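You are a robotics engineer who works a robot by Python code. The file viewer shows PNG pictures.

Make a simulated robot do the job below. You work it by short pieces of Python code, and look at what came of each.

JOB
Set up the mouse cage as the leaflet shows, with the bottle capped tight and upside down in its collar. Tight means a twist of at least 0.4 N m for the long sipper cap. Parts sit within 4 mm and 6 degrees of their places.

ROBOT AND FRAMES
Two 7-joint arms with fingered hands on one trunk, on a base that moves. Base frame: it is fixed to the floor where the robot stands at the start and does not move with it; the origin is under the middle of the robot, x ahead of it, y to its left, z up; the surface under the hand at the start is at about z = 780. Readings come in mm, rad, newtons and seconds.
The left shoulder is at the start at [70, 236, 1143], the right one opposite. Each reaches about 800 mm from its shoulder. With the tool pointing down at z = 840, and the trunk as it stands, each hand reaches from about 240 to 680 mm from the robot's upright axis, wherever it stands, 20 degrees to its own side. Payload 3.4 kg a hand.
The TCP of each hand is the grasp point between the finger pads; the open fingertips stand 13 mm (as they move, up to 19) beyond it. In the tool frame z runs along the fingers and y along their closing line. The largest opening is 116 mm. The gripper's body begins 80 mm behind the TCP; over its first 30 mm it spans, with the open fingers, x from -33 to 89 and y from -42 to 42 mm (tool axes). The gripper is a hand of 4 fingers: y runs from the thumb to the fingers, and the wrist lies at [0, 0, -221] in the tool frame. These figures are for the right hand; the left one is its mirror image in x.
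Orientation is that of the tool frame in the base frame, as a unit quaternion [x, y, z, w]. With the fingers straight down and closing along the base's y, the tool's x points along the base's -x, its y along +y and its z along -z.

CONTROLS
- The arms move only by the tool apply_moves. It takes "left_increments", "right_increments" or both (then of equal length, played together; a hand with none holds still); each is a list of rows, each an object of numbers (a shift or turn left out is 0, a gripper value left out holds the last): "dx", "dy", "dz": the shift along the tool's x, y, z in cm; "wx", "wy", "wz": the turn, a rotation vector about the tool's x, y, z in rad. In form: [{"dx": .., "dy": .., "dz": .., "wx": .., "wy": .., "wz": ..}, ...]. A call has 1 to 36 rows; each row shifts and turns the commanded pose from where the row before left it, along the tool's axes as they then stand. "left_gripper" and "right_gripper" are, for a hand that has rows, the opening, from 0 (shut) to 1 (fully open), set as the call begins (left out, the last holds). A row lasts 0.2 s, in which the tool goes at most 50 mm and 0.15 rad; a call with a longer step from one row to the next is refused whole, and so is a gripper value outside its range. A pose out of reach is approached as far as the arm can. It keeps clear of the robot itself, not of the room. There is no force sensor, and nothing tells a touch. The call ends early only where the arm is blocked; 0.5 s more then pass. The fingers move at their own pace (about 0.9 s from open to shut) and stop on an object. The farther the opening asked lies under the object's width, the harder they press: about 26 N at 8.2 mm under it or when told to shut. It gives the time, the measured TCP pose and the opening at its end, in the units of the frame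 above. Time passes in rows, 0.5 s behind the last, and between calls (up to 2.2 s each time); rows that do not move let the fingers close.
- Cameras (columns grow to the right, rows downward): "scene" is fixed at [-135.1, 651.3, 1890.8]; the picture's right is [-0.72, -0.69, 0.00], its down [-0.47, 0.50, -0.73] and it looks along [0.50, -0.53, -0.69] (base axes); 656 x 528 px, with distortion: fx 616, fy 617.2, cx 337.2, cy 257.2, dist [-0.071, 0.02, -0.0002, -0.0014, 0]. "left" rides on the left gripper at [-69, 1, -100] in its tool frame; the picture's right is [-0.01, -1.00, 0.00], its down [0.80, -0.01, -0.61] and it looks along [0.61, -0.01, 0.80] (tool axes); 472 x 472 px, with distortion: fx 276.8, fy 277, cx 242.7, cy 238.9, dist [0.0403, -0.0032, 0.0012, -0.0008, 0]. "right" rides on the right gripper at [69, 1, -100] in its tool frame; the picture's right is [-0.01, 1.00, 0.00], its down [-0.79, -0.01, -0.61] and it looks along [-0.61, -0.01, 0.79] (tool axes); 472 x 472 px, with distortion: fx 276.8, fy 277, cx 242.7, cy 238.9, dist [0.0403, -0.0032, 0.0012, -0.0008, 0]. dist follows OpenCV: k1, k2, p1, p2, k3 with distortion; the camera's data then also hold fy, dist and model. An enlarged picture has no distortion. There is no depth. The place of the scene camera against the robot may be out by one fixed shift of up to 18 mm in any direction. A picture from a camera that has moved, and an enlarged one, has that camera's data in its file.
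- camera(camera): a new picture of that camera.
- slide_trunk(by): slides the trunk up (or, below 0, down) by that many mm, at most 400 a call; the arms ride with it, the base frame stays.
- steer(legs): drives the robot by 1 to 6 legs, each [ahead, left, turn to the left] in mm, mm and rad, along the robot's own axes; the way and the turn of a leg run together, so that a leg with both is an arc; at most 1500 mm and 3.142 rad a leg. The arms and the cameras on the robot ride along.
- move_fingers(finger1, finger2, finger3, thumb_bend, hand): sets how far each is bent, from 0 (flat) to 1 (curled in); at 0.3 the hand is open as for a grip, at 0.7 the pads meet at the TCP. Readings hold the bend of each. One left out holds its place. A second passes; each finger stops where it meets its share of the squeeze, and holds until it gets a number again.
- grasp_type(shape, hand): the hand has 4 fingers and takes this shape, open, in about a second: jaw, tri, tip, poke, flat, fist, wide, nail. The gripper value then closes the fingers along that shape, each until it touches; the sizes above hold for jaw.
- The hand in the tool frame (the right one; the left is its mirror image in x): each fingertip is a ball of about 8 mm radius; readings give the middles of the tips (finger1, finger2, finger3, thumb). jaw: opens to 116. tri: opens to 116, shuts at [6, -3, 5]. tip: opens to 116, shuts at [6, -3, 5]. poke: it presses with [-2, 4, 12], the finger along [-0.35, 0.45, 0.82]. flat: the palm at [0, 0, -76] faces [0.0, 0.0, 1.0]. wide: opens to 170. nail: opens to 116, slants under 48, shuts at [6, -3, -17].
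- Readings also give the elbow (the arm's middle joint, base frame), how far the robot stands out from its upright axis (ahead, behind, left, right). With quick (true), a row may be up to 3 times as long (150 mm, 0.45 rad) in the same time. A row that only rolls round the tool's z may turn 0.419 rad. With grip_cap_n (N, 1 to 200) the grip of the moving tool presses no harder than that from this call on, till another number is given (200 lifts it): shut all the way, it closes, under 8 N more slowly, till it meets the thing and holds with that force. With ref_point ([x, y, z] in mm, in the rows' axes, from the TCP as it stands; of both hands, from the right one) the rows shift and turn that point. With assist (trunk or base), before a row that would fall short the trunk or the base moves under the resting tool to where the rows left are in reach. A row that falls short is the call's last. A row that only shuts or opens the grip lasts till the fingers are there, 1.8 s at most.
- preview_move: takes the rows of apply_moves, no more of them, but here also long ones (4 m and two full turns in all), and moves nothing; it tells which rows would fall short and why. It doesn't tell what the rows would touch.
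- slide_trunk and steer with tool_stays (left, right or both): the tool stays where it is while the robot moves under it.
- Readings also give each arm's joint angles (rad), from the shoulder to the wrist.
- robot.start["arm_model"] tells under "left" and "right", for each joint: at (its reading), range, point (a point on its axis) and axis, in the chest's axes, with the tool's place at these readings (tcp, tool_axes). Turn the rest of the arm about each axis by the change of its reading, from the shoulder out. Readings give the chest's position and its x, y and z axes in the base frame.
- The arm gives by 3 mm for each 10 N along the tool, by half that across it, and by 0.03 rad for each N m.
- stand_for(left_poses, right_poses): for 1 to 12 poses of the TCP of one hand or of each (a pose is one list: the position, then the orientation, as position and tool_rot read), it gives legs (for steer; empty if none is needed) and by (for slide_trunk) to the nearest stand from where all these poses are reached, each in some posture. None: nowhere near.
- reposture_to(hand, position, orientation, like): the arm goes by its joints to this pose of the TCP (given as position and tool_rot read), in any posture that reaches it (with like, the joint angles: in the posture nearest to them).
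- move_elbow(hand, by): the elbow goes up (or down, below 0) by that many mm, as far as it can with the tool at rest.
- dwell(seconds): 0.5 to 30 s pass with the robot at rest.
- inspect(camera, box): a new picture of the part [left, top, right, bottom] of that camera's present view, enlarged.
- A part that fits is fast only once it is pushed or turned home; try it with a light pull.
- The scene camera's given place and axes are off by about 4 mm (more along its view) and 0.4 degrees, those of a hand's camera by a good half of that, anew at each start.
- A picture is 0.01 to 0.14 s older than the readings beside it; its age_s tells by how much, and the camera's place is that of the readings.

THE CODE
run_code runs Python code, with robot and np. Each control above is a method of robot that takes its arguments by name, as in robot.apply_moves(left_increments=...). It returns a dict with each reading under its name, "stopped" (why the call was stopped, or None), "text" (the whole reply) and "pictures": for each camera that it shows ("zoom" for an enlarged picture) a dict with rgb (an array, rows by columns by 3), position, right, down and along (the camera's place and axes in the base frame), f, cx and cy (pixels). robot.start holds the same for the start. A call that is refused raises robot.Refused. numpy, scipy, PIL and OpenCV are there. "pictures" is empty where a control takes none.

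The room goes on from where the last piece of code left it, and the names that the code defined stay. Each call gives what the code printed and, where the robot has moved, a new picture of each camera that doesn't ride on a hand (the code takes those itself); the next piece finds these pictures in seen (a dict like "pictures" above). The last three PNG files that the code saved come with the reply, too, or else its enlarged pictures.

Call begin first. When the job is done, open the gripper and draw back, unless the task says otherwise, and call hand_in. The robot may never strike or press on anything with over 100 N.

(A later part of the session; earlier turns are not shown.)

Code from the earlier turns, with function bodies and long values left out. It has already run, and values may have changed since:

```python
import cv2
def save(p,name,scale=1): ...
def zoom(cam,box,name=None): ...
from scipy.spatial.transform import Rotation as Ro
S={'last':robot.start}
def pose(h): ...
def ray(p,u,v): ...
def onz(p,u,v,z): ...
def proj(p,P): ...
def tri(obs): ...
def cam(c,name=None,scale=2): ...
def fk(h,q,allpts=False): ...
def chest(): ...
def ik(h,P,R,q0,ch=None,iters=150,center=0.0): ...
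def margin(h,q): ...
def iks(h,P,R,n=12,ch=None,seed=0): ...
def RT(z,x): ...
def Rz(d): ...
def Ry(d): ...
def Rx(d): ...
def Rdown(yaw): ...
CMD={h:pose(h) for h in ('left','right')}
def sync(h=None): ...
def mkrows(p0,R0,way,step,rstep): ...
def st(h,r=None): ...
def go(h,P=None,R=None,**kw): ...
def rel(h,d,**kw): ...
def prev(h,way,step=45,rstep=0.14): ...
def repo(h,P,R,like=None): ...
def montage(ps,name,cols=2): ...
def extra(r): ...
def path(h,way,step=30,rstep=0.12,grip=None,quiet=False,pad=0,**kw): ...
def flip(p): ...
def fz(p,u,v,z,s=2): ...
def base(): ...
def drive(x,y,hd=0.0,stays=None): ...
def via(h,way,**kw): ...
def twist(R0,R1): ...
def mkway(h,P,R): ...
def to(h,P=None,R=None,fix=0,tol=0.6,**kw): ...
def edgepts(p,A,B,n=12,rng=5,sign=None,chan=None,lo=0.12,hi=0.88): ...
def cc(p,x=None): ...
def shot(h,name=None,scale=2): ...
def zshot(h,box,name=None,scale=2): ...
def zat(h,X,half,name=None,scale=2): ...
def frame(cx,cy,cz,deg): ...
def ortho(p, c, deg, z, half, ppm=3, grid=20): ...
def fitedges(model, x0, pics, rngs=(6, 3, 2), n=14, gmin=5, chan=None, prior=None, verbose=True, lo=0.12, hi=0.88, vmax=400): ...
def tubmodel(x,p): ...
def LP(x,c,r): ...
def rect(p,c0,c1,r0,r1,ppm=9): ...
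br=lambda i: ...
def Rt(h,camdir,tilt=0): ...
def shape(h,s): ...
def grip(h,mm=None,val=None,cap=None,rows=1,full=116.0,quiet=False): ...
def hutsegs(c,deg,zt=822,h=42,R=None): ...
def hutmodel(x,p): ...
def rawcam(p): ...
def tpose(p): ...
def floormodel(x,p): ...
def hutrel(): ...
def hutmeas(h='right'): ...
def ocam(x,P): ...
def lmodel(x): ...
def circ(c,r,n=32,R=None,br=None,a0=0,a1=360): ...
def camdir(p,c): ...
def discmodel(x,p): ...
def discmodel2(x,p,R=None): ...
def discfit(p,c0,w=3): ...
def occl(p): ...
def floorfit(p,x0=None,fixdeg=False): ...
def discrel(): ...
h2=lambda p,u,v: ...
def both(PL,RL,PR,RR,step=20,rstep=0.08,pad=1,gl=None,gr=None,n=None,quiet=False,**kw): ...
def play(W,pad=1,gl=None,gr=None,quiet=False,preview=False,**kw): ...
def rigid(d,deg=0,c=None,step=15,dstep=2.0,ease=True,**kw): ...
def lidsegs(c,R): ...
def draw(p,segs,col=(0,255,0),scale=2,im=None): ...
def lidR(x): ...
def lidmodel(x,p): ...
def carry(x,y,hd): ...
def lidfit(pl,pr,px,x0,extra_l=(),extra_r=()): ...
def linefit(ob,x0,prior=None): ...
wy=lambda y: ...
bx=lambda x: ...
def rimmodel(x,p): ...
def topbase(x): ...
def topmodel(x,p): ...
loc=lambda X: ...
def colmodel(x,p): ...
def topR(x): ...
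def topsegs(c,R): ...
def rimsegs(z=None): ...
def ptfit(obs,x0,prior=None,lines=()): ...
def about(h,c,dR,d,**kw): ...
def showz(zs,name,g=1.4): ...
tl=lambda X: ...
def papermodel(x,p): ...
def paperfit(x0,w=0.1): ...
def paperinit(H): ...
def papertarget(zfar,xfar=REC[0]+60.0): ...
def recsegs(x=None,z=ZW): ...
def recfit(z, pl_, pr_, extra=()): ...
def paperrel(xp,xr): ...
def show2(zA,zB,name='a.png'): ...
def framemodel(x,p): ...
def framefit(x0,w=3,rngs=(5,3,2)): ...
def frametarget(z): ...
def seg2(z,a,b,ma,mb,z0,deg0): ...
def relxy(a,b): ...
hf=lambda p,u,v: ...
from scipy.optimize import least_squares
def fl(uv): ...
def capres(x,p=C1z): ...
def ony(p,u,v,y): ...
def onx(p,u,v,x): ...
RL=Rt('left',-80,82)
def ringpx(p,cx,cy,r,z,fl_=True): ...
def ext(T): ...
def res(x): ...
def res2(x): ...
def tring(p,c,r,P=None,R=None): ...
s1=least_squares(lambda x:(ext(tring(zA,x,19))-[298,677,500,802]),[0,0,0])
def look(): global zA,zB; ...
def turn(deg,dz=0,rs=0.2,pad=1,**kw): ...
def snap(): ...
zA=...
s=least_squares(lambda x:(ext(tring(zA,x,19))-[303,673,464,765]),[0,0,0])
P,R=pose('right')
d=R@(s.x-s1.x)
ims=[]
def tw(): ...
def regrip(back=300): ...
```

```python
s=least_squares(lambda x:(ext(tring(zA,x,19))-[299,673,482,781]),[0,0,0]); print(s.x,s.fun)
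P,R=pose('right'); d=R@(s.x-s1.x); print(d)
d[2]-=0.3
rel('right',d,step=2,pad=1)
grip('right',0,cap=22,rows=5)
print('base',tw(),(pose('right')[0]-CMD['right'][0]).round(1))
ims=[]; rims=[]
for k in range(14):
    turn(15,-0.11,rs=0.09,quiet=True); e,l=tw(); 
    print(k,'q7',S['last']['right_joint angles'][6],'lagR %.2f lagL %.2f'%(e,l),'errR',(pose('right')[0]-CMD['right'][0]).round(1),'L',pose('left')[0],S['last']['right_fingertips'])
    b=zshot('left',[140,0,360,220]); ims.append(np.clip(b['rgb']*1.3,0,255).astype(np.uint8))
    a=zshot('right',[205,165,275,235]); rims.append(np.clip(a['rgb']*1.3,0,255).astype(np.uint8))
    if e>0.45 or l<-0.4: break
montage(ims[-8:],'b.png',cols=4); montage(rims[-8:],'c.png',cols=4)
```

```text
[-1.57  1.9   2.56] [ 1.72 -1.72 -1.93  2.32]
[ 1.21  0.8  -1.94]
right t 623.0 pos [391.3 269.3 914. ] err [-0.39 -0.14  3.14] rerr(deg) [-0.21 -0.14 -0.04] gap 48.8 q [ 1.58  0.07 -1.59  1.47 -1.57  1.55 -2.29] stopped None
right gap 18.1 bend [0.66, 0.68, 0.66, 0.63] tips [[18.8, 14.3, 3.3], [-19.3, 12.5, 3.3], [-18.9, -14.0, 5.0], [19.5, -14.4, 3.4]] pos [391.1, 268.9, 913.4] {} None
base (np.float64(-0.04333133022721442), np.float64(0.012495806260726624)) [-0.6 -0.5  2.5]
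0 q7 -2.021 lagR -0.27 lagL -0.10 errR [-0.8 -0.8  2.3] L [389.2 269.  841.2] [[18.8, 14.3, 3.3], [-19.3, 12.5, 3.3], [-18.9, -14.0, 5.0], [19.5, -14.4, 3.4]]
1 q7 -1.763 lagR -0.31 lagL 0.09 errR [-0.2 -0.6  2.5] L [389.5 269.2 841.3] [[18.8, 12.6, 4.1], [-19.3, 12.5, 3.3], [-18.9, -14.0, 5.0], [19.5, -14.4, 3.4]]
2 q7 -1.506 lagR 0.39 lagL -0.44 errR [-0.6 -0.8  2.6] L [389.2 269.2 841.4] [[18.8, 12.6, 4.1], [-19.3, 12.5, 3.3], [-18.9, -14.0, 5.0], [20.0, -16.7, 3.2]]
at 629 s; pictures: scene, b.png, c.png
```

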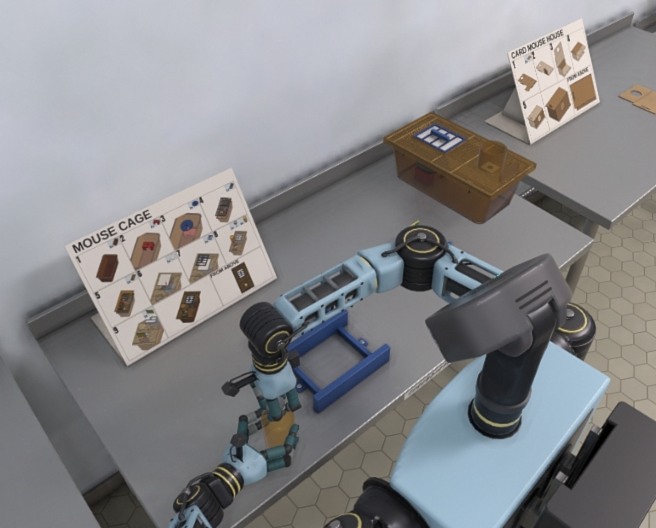

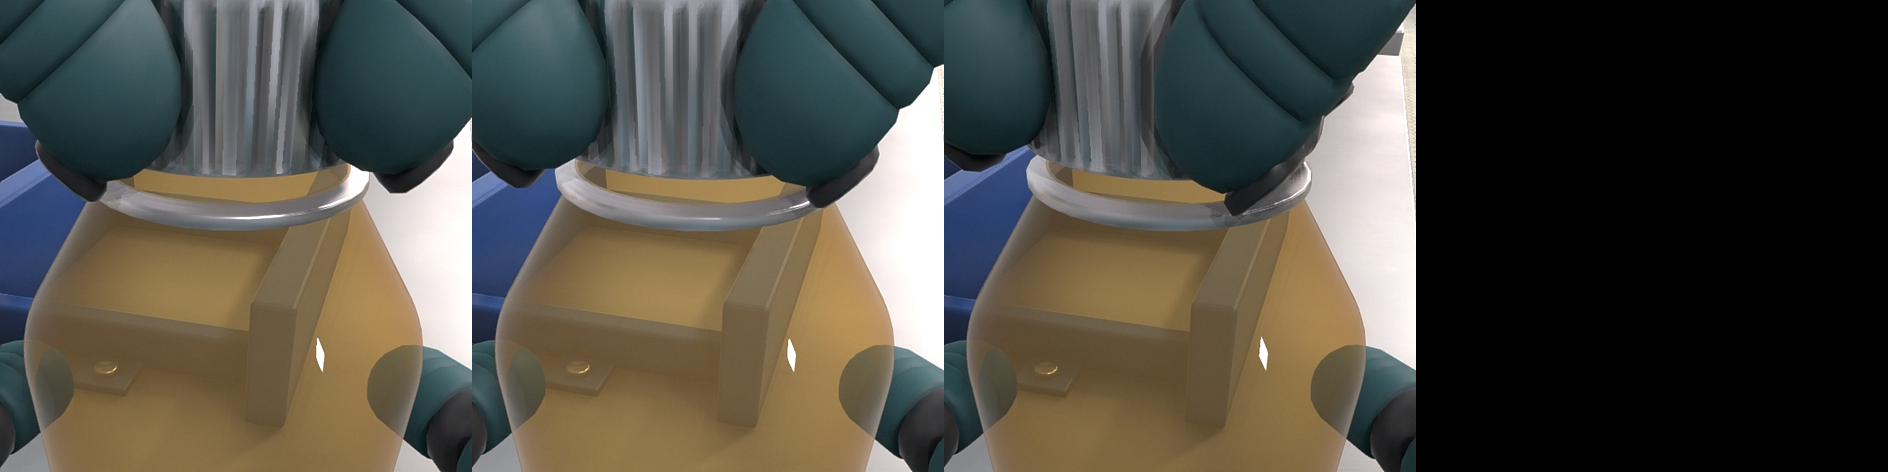

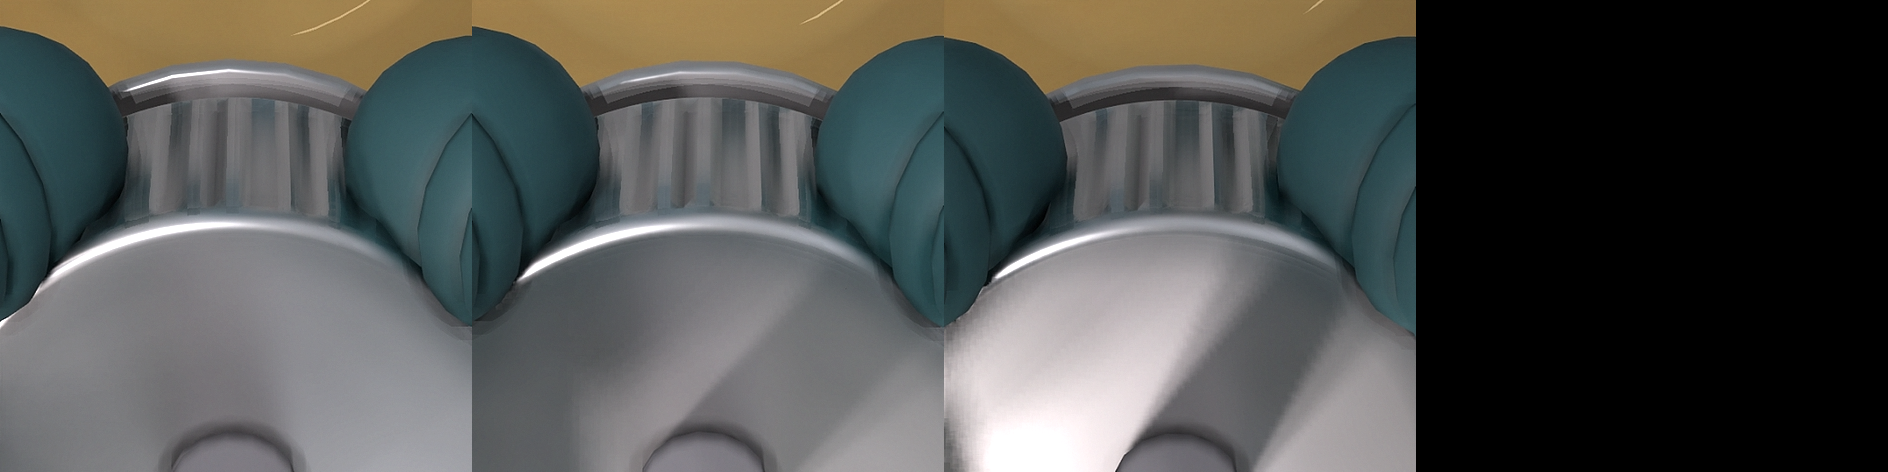

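```python
grip('right',0,cap=200,rows=3)
ims=[]; rims=[]
for k in range(8):
    turn(4,-0.03,rs=0.04,quiet=True); e,l=tw(); 
    print(k,'q7',S['last']['right_joint angles'][6],'lagR %.2f lagL %.2f -> %.2f / %.2f Nm'%(e,l,np.radians(e+0.22)/0.03,np.radians(0.08-l)/0.03),'errR',(pose('right')[0]-CMD['right'][0]).round(1),'L',pose('left')[0],S['last']['right_fingertips'])
    b=shot('left'); ims.append(np.clip(b['rgb']*1.3,0,255).astype(np.uint8))
    a=zshot('right',[205,165,275,235]); rims.append(np.clip(a['rgb']*1.3,0,255).astype(np.uint8))
    if e>1.2 or l<-1.3: break
montage(ims[-8:],'b.png',cols=4); montage(rims[-8:],'c.png',cols=4)
```

```text
right gap 17.5 bend [0.67, 0.68, 0.66, 0.63] tips [[18.8, 12.6, 4.1], [-19.3, 10.9, 3.1], [-18.9, -14.0, 5.0], [20.0, -16.7, 3.2]] pos [391.1, 268.7, 913.0] {} None
0 q7 -1.443 lagR 0.47 lagL -0.61 -> 0.40 / 0.40 Nm errR [-0.5 -0.5  2.4] L [389.2 269.2 841.4] [[19.3, 11.1, 3.7], [-19.3, 10.9, 3.1], [-18.9, -14.0, 5.0], [20.0, -16.7, 3.2]]
1 q7 -1.379 lagR 0.78 lagL -0.84 -> 0.58 / 0.54 Nm errR [-1.  -0.9  2.9] L [387.5 270.4 841.6] [[19.3, 11.1, 3.7], [-19.3, 10.9, 3.1], [-19.0, -12.5, 3.9], [20.0, -16.7, 3.2]]
2 q7 -1.312 lagR 0.97 lagL -0.90 -> 0.69 / 0.57 Nm errR [-0.8 -0.9  3.4] L [387.7 270.4 841.9] [[18.8, 11.8, 3.4], [-19.2, 12.2, 4.4], [-19.0, -12.5, 3.9], [20.0, -16.7, 3.2]]
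3 q7 -1.239 lagR 0.80 lagL -1.06 -> 0.60 / 0.66 Nm errR [-0.9 -0.7  3.4] L [387.6 270.5 841.9] [[18.8, 11.8, 3.4], [-19.2, 12.2, 4.4], [-19.0, -12.5, 3.9], [20.0, -16.7, 3.2]]
4 q7 -1.175 lagR 1.11 lagL -1.18 -> 0.77 / 0.74 Nm errR [-0.5 -0.1  3.3] L [387.8 270.8 841.9] [[18.8, 11.8, 3.4], [-19.2, 12.2, 4.4], [-19.0, -12.5, 3.9], [20.0, -16.7, 3.2]]
5 q7 -1.107 lagR 1.21 lagL -1.13 -> 0.83 / 0.70 Nm errR [-0.4 -0.9  3.4] L [387.9 270.3 842. ] [[18.8, 11.8, 3.4], [-19.2, 12.2, 4.4], [-19.0, -12.5, 3.9], [20.0, -16.7, 3.2]]
at 638 s; pictures: scene, b.png, c.png
```

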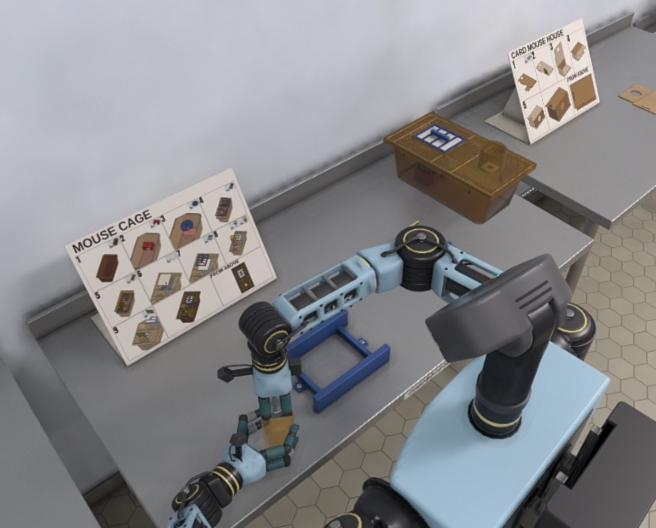

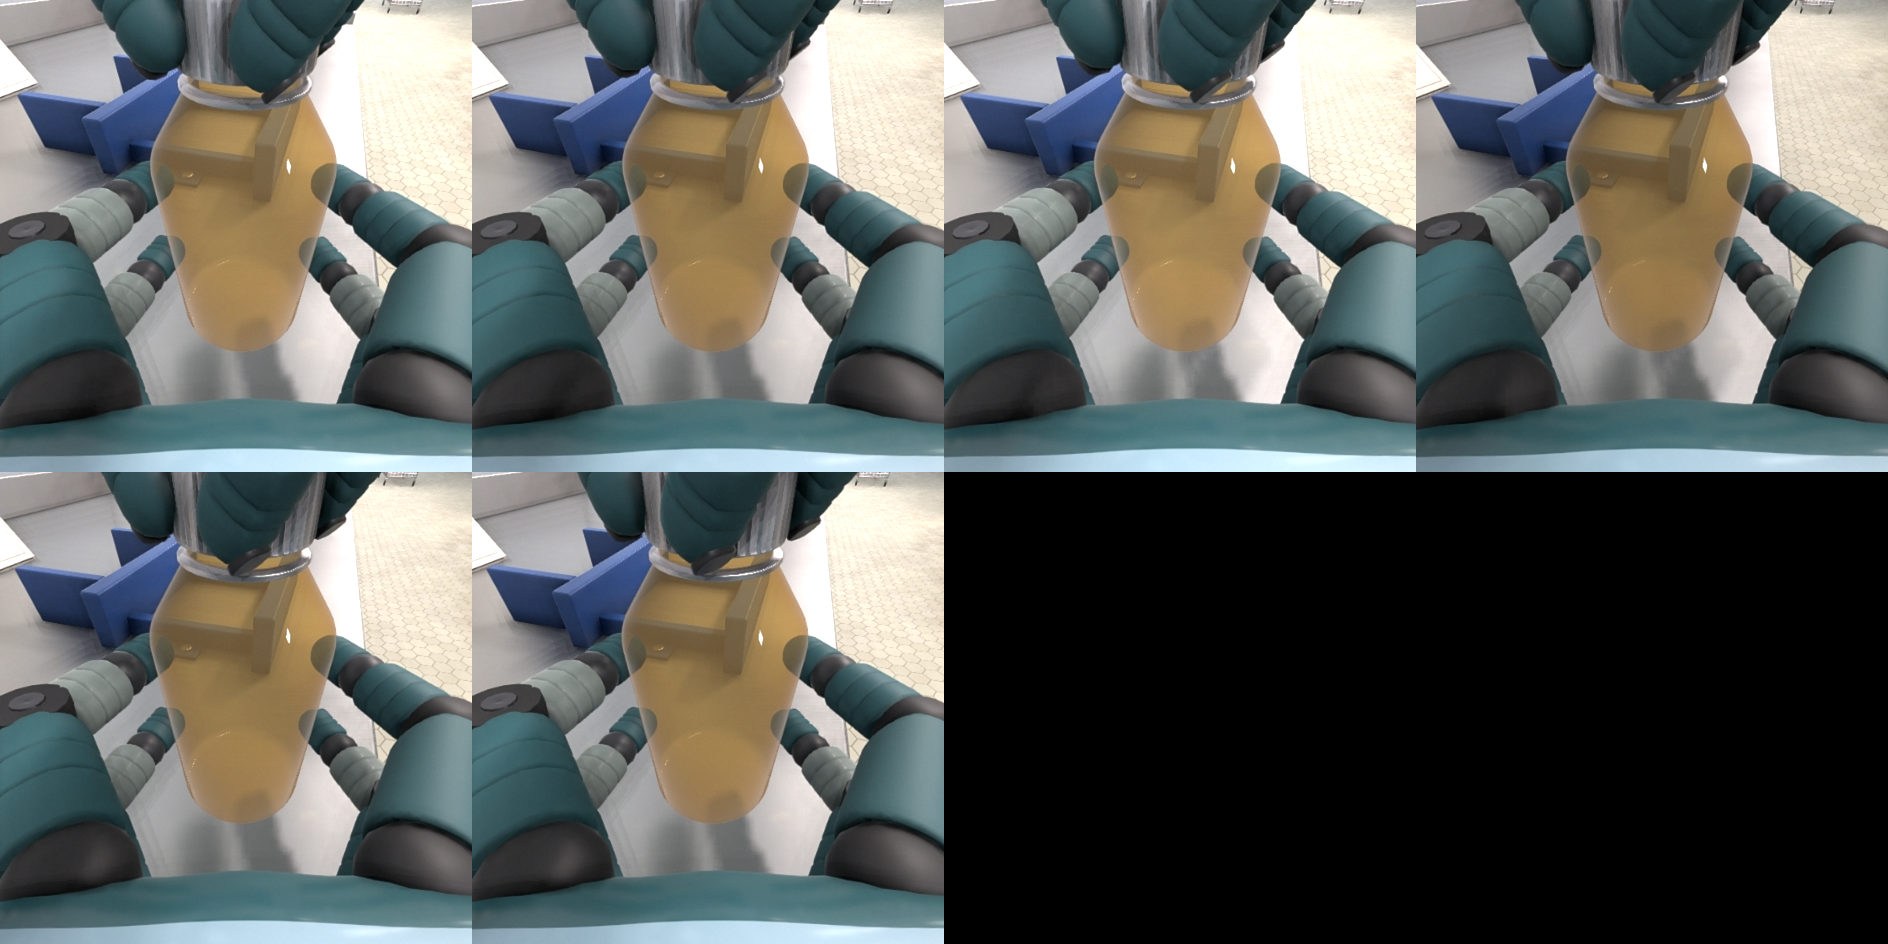

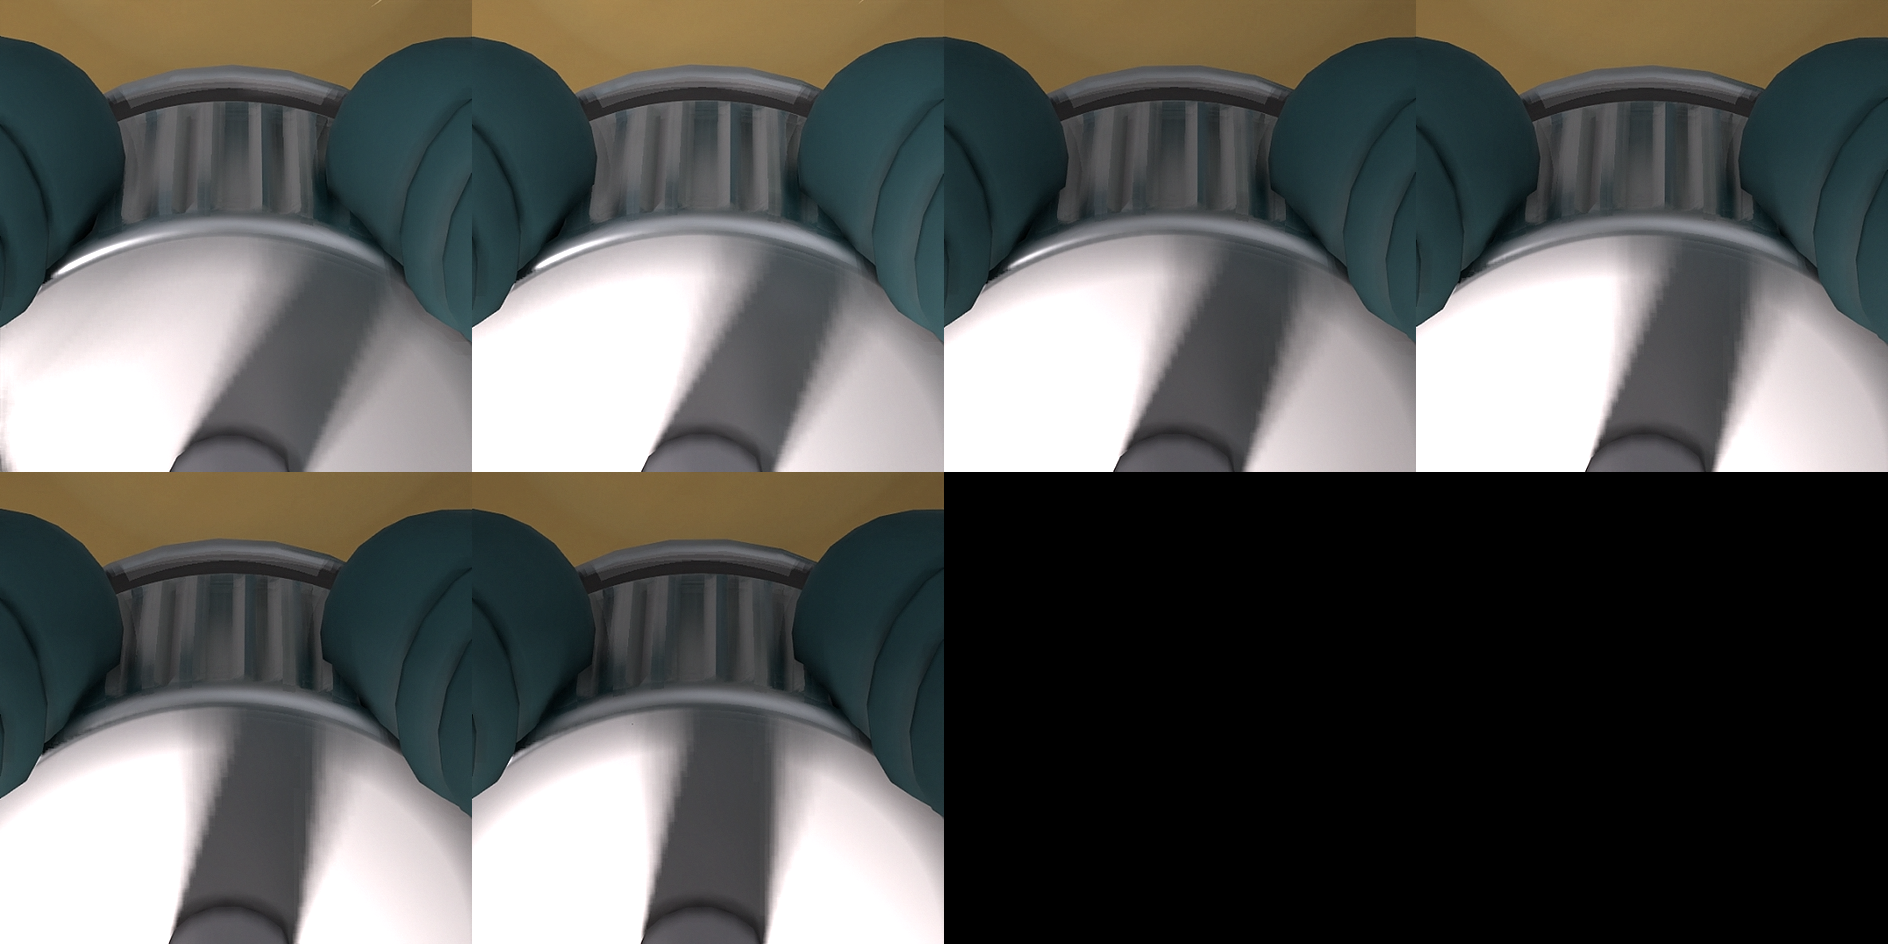

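```python
pa=zshot('left',[340,0,470,130])
grip('right',50,rows=3)
rel('right',[0,0,2],step=2,pad=2)
pb=zshot('left',[340,0,470,130]); print(tw())
ga=cv2.cvtColor(pa['rgb'],cv2.COLOR_RGB2GRAY).astype(np.float32); gb=cv2.cvtColor(pb['rgb'],cv2.COLOR_RGB2GRAY).astype(np.float32)
montage([pa,pb],'a.png')
look(); montage([pa,pb],'b.png')
t=ga[0:40,180:340]; r=cv2.matchTemplate(gb[0:80],t,cv2.TM_CCOEFF_NORMED); _,mx,_,loc=cv2.minMaxLoc(r); print(mx,loc)
da=ray(pa,260,20)[1]; db=ray(pa,loc[0]+80,loc[1]+20)[1]
ang=np.arctan2(db[1],db[0])-np.arctan2(da[1],da[0]); print('spring back deg',np.degrees(ang),'Nm',abs(ang)/0.03)
```

```text
right gap 51.7 bend [0.52, 0.53, 0.52, 0.51] tips [[18.9, 33.8, 5.0], [-18.4, 31.8, 3.8], [-19.7, -33.3, 4.4], [19.0, -34.0, 3.8]] pos [392.8, 270.8, 914.9] {} None
right t 640.8 pos [391.  270.  915.4] err [-0.69  0.56  3.05] rerr(deg) [-0.36 -0.3  -0.07] gap 51.7 q [ 1.58  0.07 -1.59  1.46 -1.57  1.56 -1.08] stopped None
(np.float64(-0.06750641591709187), np.float64(0.13644273388123518))
0.11321292817592621 (274, 2)
spring back deg -3.2712595264664572 Nm 1.9031416474690088
at 641 s; pictures: scene, a.png, b.png
```

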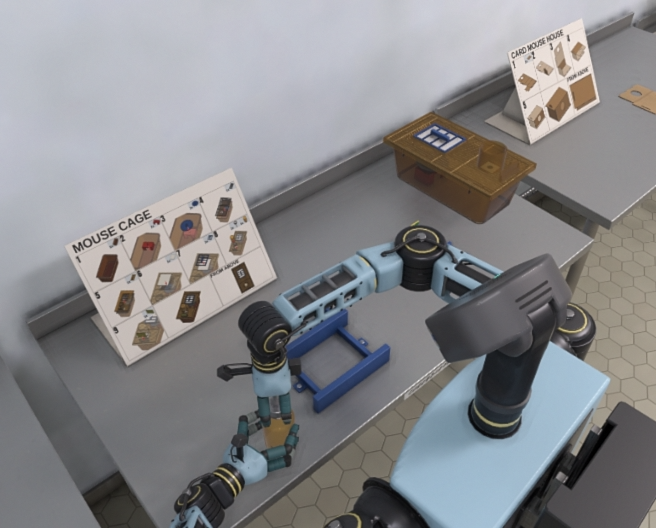

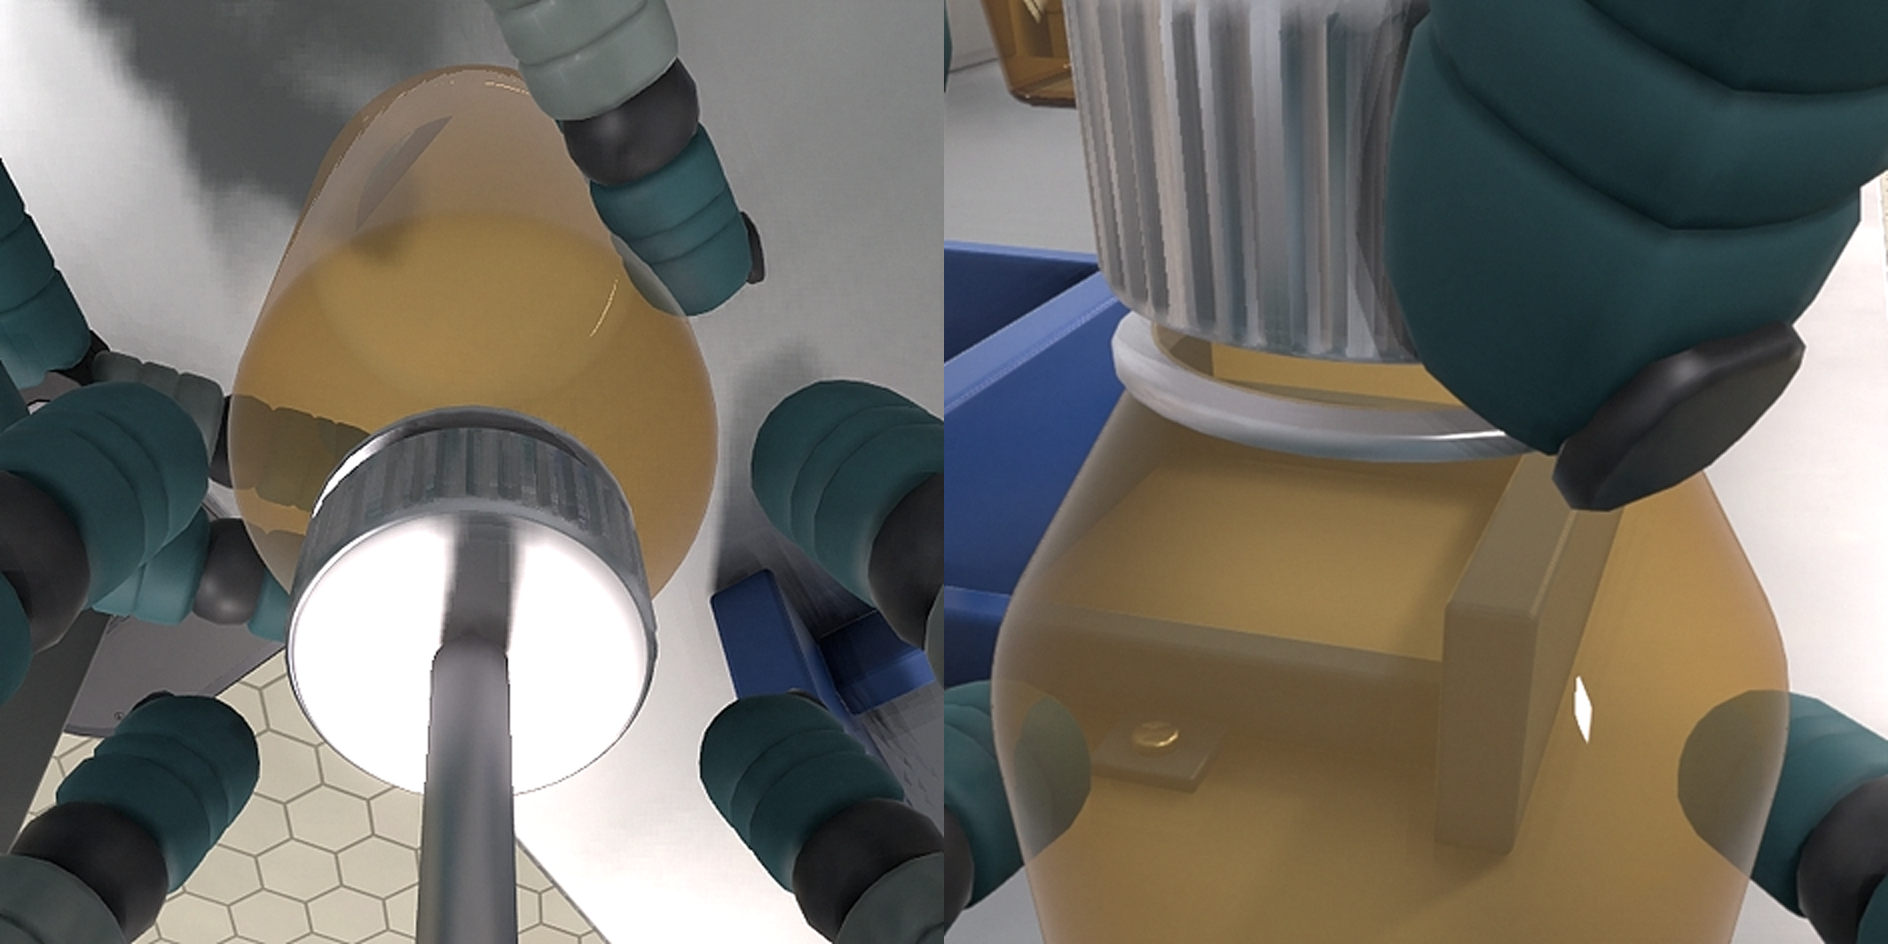

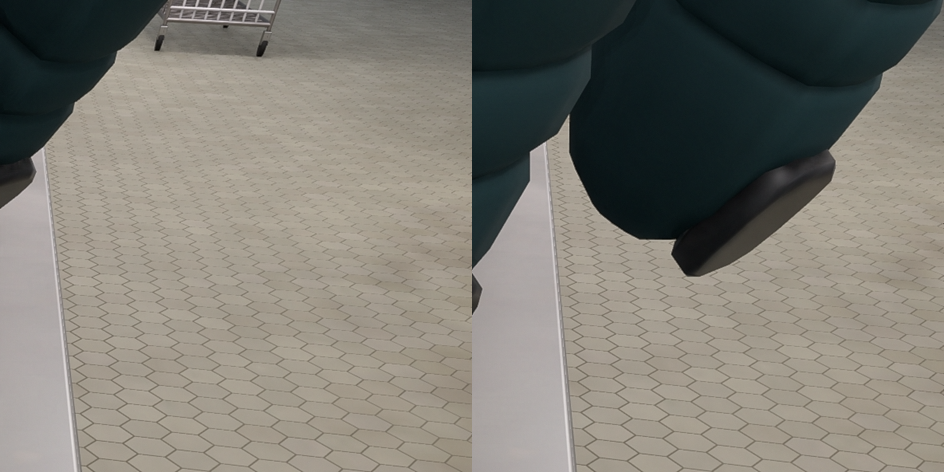

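```python
grip('right',70,rows=1,quiet=True)
rel('right',[0,0,115],step=25,pad=1)
pb=zshot('left',[340,0,470,130]); print(tw())
gb=cv2.cvtColor(pb['rgb'],cv2.COLOR_RGB2GRAY).astype(np.float32)
t=ga[5:60,170:290]; r=cv2.matchTemplate(gb[0:100],t,cv2.TM_CCOEFF_NORMED); _,mx,_,loc=cv2.minMaxLoc(r); print(mx,loc)
da=ray(pa,230,32)[1]; db=ray(pa,loc[0]+60,loc[1]+27)[1]
ang=np.arctan2(db[1],db[0])-np.arctan2(da[1],da[0]); print('spring back deg',np.degrees(ang),'Nm',abs(ang)/0.03)
montage([pa,pb],'b.png')
zs_=zoom('scene',[190,340,370,485]); save(zs_,'a.png',2)
```

```text
right t 643.1 pos [ 389.1  267.9 1031.8] err [-2.59 -1.54  4.45] rerr(deg) [-0.36 -0.3  -0.07] gap 67.9 q [ 1.76  0.04 -1.43  1.4  -1.42  1.75 -1.1 ] stopped None
(np.float64(-0.06750641591709187), np.float64(0.13644273388123518))
0.8583944439888 (208, 0)
spring back deg -1.300977121186605 Nm 0.7568778085941179
at 643 s; pictures: scene, b.png, a.png
```

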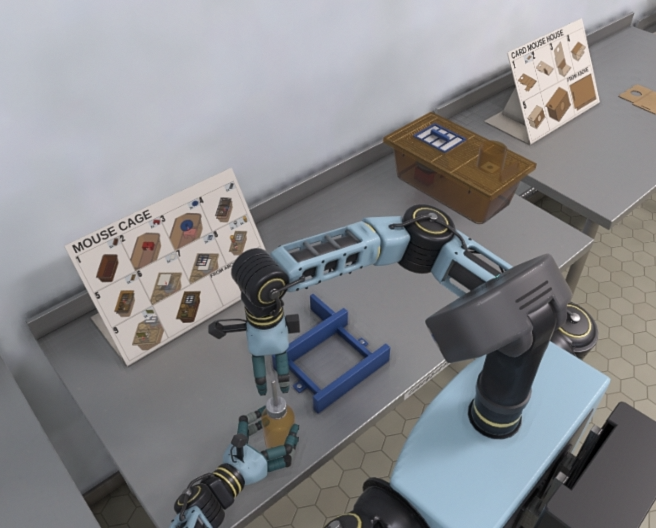

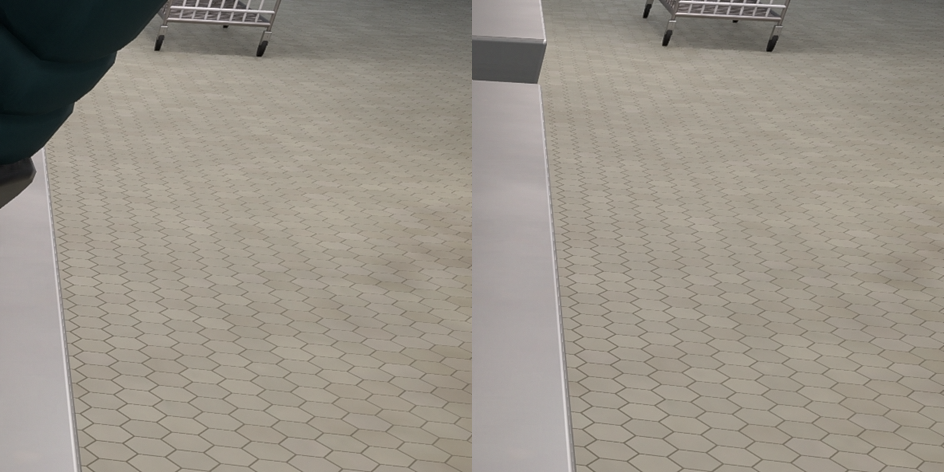

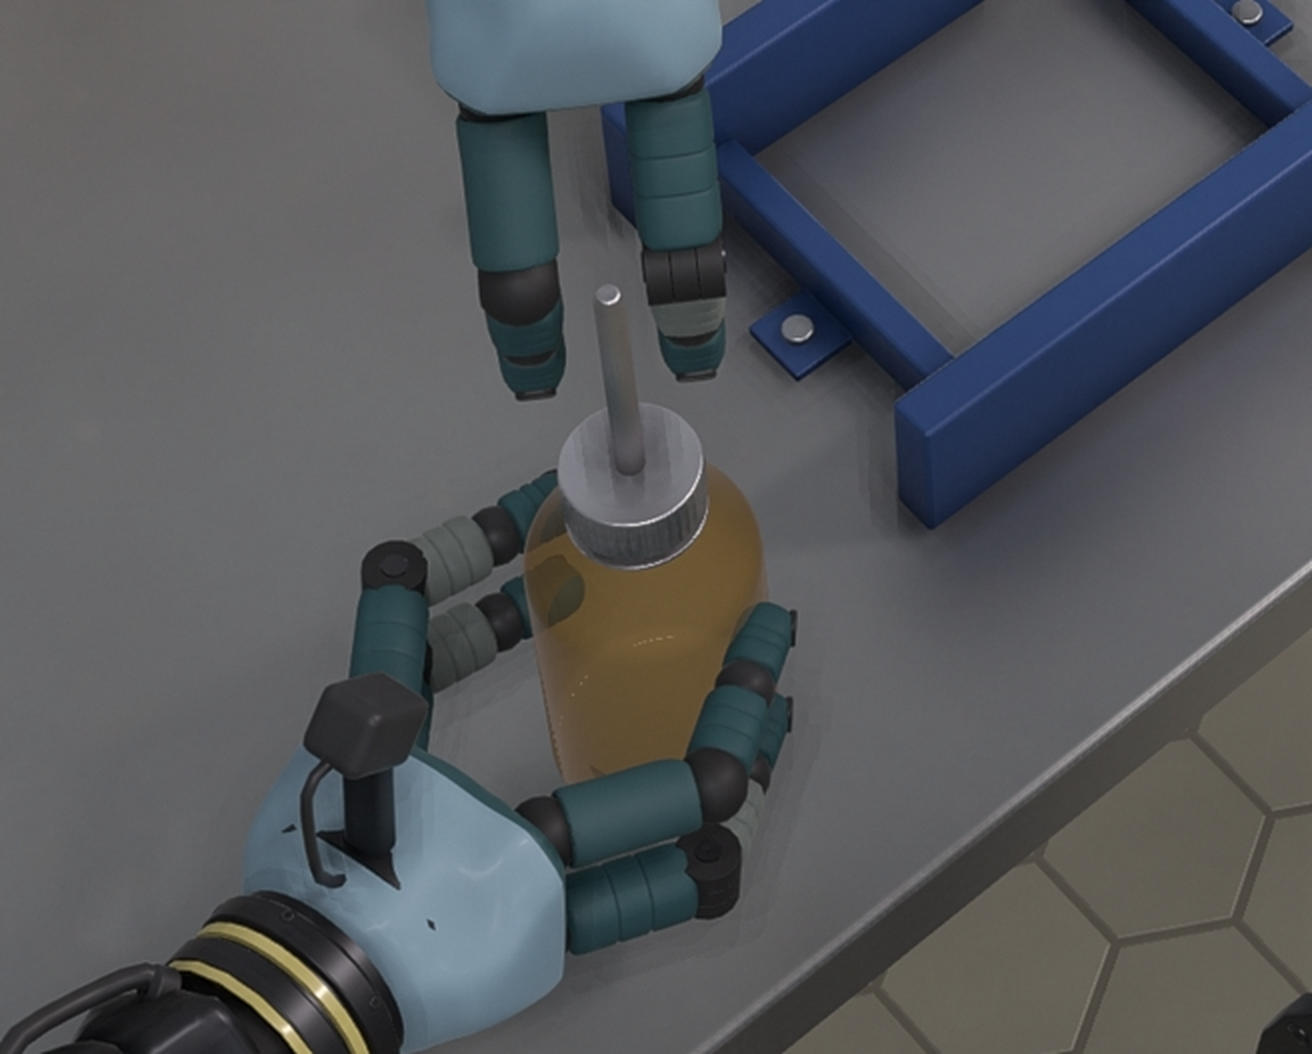

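```python
to('right',[420,20,1100],Rt('right',0,0),step=35)
grip('right',116,rows=1,quiet=True)
sync('left'); PL0,RL0=pose('left')
BAX=RL0.T@np.array([0,0,1.]); BC=RL0.T@(np.array([389.4,268.4,779.3])-PL0); print(BAX,BC)
rel('left',[0,0,20],step=8)
rel('left',[0,-10,150],step=25,pad=1)
N6=shot('left','a.png')
axh=np.array([np.cos(np.radians(-80)),np.sin(np.radians(-80)),0])
q=np.array(S['last']['left_joint angles'])
for sg in (1,-1):
    q_=q.copy(); print('sign',sg)
    for th in (45,90,135,180):
        R=Ro.from_rotvec(axh*np.radians(sg*th)).as_matrix()@RL0
        q_,ep,er=ik('left',CMD['left'][0],R,q_,None,80,0.2); print(th,q_.round(2),round(ep,1),round(er,3),(R@BAX).round(2))
```

```text
right t 645.4 pos [ 421.3   22.1 1097.1] err [ 1.3  2.1 -2.9] rerr(deg) [ 0.46  0.23 -0.11] gap 68.1 q [ 1.97  0.77 -1.53  1.68 -1.24  1.83 -0.6 ] stopped None
[-0.99 -0.   -0.14] [61.46  0.33  9.65]
left t 647.2 pos [389.2 269.4 860.9] err [ 0.2  0.  -0.6] rerr(deg) [ 0.06  0.07 -0.05] gap 54.1 q [ 0.9   1.07 -1.57  1.79 -0.    0.63  2.49] stopped None
left t 649.1 pos [ 387.7  261.  1011.5] err [-1.3  1.6  0. ] rerr(deg) [ 0.29 -0.04  0.06] gap 54.1 q [ 1.29  1.26 -1.6   2.12 -0.15  0.5   2.97] stopped None
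sign 1
45 [ 1.19  1.28 -1.54  2.18 -0.01  0.38  2.02] 0.0 0.0 [-0.7  -0.12  0.71]
90 [ 0.75  1.25 -1.15  2.18  0.    0.38  1.13] 0.0 0.0 [-0.98 -0.17  0.  ]
135 [ 0.47  1.14 -0.88  2.11 -0.12  0.5   0.4 ] 0.0 0.0 [-0.7  -0.12 -0.71]
180 [ 0.37  1.02 -0.72  2.   -0.33  0.68 -0.21] 0.0 0.0 [ 0.  0. -1.]
sign -1
45 [ 2.13  0.93 -2.57  2.01  0.71  0.78  3.  ] 21.2 0.109 [0.7  0.12 0.71]
90 [ 2.21  0.77 -2.57  2.03  1.02  1.04  3.  ] 118.4 0.78 [ 0.98  0.17 -0.  ]
135 [ 2.18  0.77 -2.57  2.13  1.24  1.13  3.  ] 142.9 1.32 [ 0.7   0.12 -0.71]
180 [ 2.15  0.86 -2.57  2.23  1.4   1.02  3.  ] 124.3 1.872 [-0. -0. -1.]
at 649 s; pictures: scene, a.png
```

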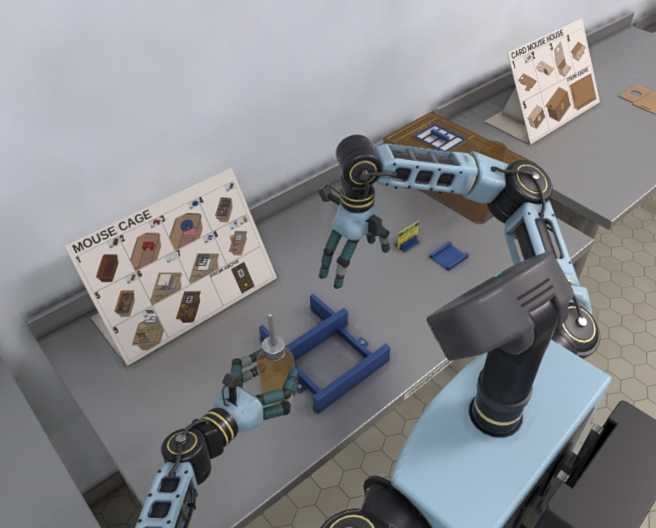

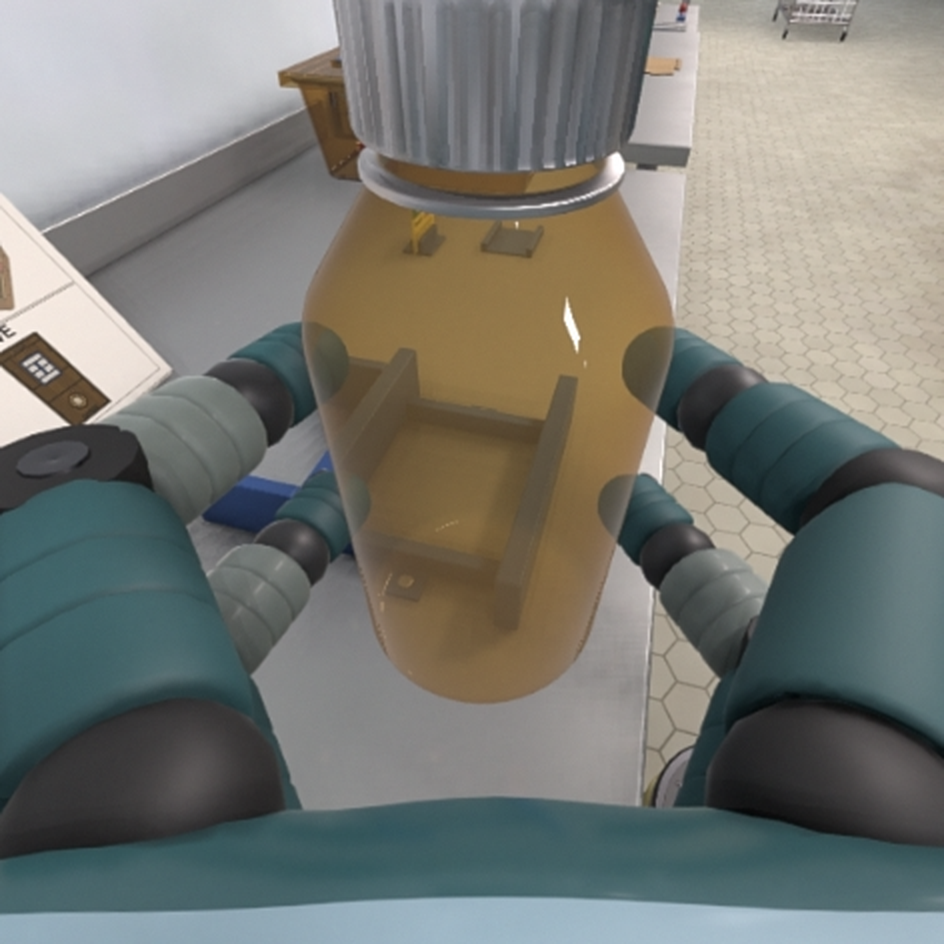

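```python
PH=np.array([405,255,1005.])
way=[(PH,Ro.from_rotvec(axh*np.radians(th)).as_matrix()@RL0) for th in (30,60,90)]
path('left',way,rstep=0.1,step=10,pad=0)
a=shot('left')
way=[(PH,Ro.from_rotvec(axh*np.radians(th)).as_matrix()@RL0) for th in (120,150,180)]
path('left',way,rstep=0.1,step=10,pad=2)
N7=shot('left')
montage([cv2.resize(z['rgb'],None,fx=2,fy=2,interpolation=cv2.INTER_CUBIC) for z in (a,N7)],'a.png')
```

```text
left t 653.4 pos [ 405.2  255.1 1004.9] err [ 0.2  0.1 -0.1] rerr(deg) [-0.1  -0.12 -0.21] gap 54.1 q [ 0.63  1.16 -1.    2.11 -0.2   0.4   1.3 ] stopped None
left t 657.7 pos [ 404.7  256.5 1005.7] err [-0.3  1.5  0.7] rerr(deg) [0.07 0.08 0.06] gap 54.1 q [ 0.3   0.88 -0.59  1.94 -0.55  0.74 -0.05] stopped None
at 658 s; pictures: scene, a.png
```

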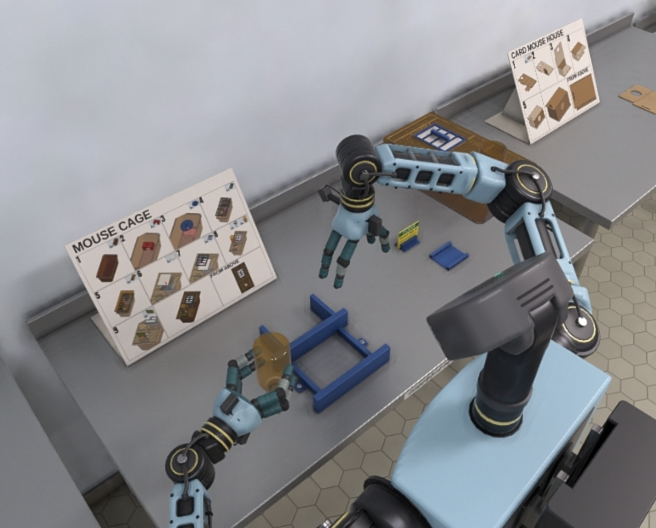

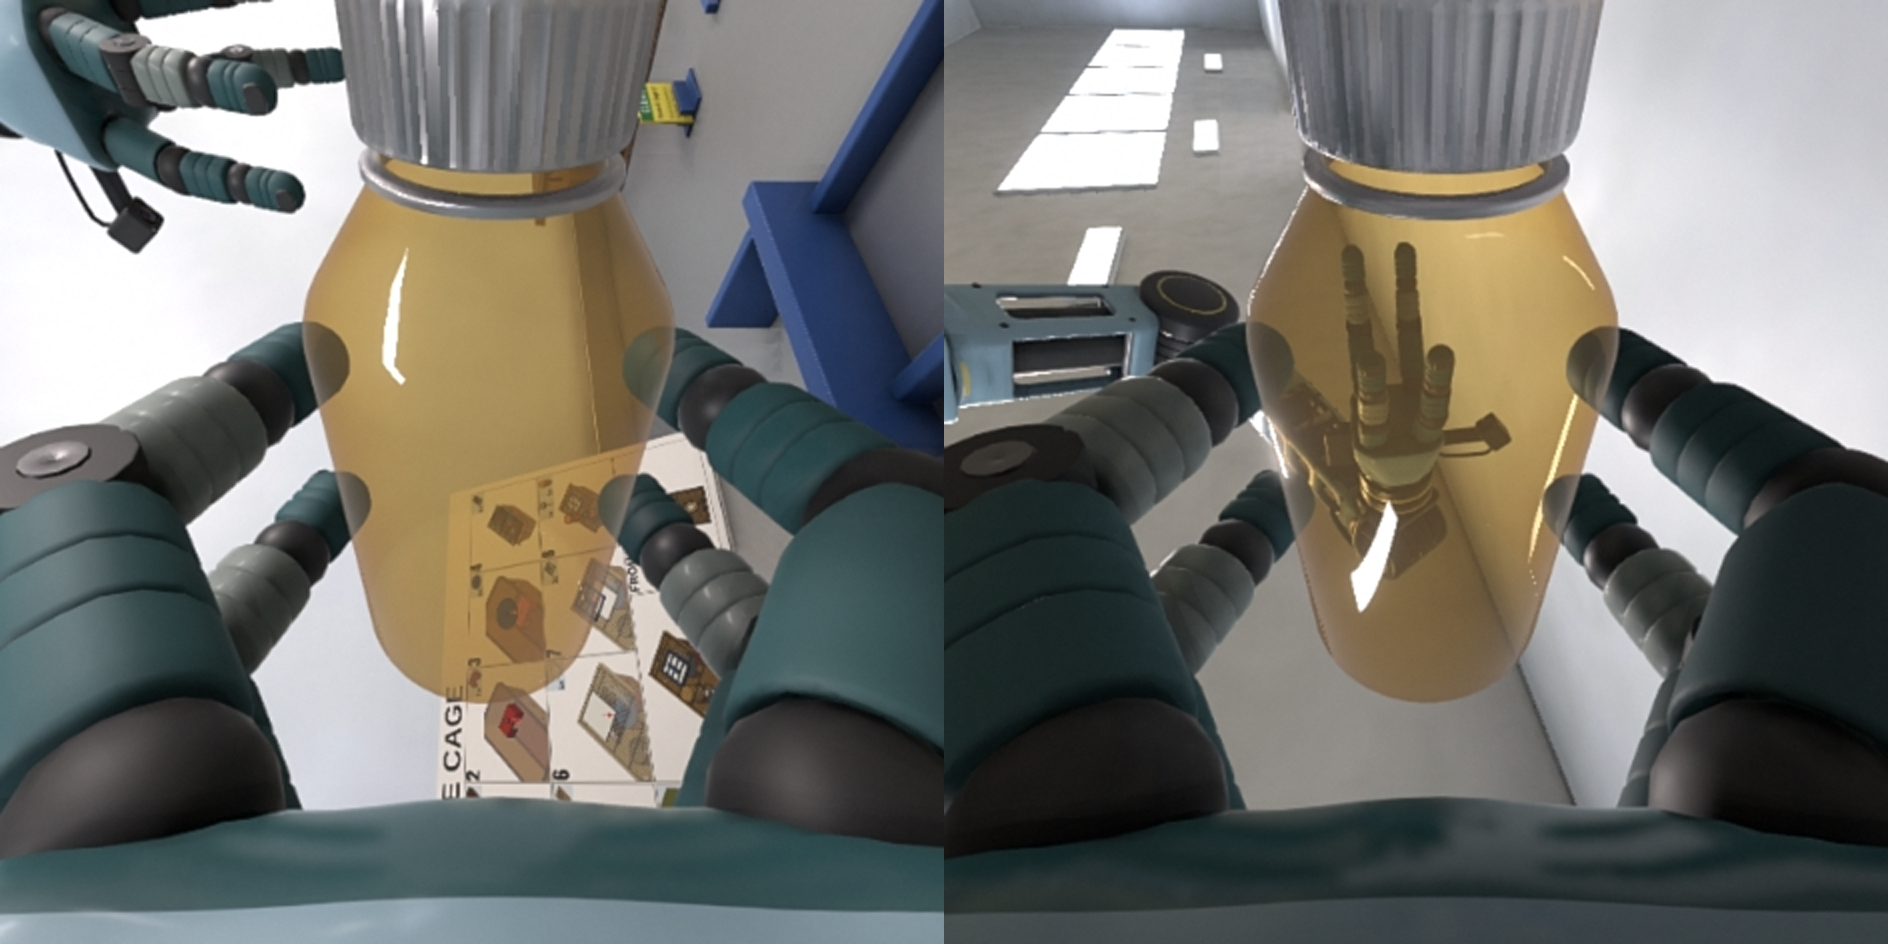

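```python
PL,RLn=pose('left'); Pb=PL+RLn@BC; print(Pb,RLn@BAX)
grip('right',92,rows=1,quiet=True)
RH=Rt('right',0,0)
to('right',[Pb[0],100,Pb[2]+50],RH,step=30)
to('right',[Pb[0],Pb[1],Pb[2]+45],RH,step=25)
to('right',[Pb[0],Pb[1],Pb[2]+22],RH,step=12,fix=1)
zA=shot('right'); zB=shot('left')
montage([cv2.resize(np.clip(z*1.2,0,255).astype(np.uint8),None,fx=2,fy=2,interpolation=cv2.INTER_CUBIC) for z in (zA['rgb'],flip(zB))],'a.png')
```

```text
[ 404.75  255.34 1067.9 ] [-0.  0. -1.]
right t 660.3 pos [ 405.5   97.8 1117.1] err [ 0.75 -2.2  -0.8 ] rerr(deg) [-0.23 -0.11 -0.11] gap 91.3 q [ 2.    0.55 -1.49  1.63 -1.19  1.84 -0.43] stopped None
right t 662.2 pos [ 405.4  255.  1113.2] err [ 0.65 -0.34  0.3 ] rerr(deg) [-0.23 -0.11 -0.11] gap 91.3 q [ 2.    0.03 -1.51  1.22 -1.19  1.78 -0.33] stopped None
right t 663.9 pos [ 404.9  255.  1091.7] err [ 0.15 -0.34  1.8 ] rerr(deg) [-0.11  0.11  0.23] gap 91.3 q [ 1.97  0.05 -1.53  1.26 -1.21  1.74 -0.32] stopped None
at 664 s; pictures: scene, a.png
```

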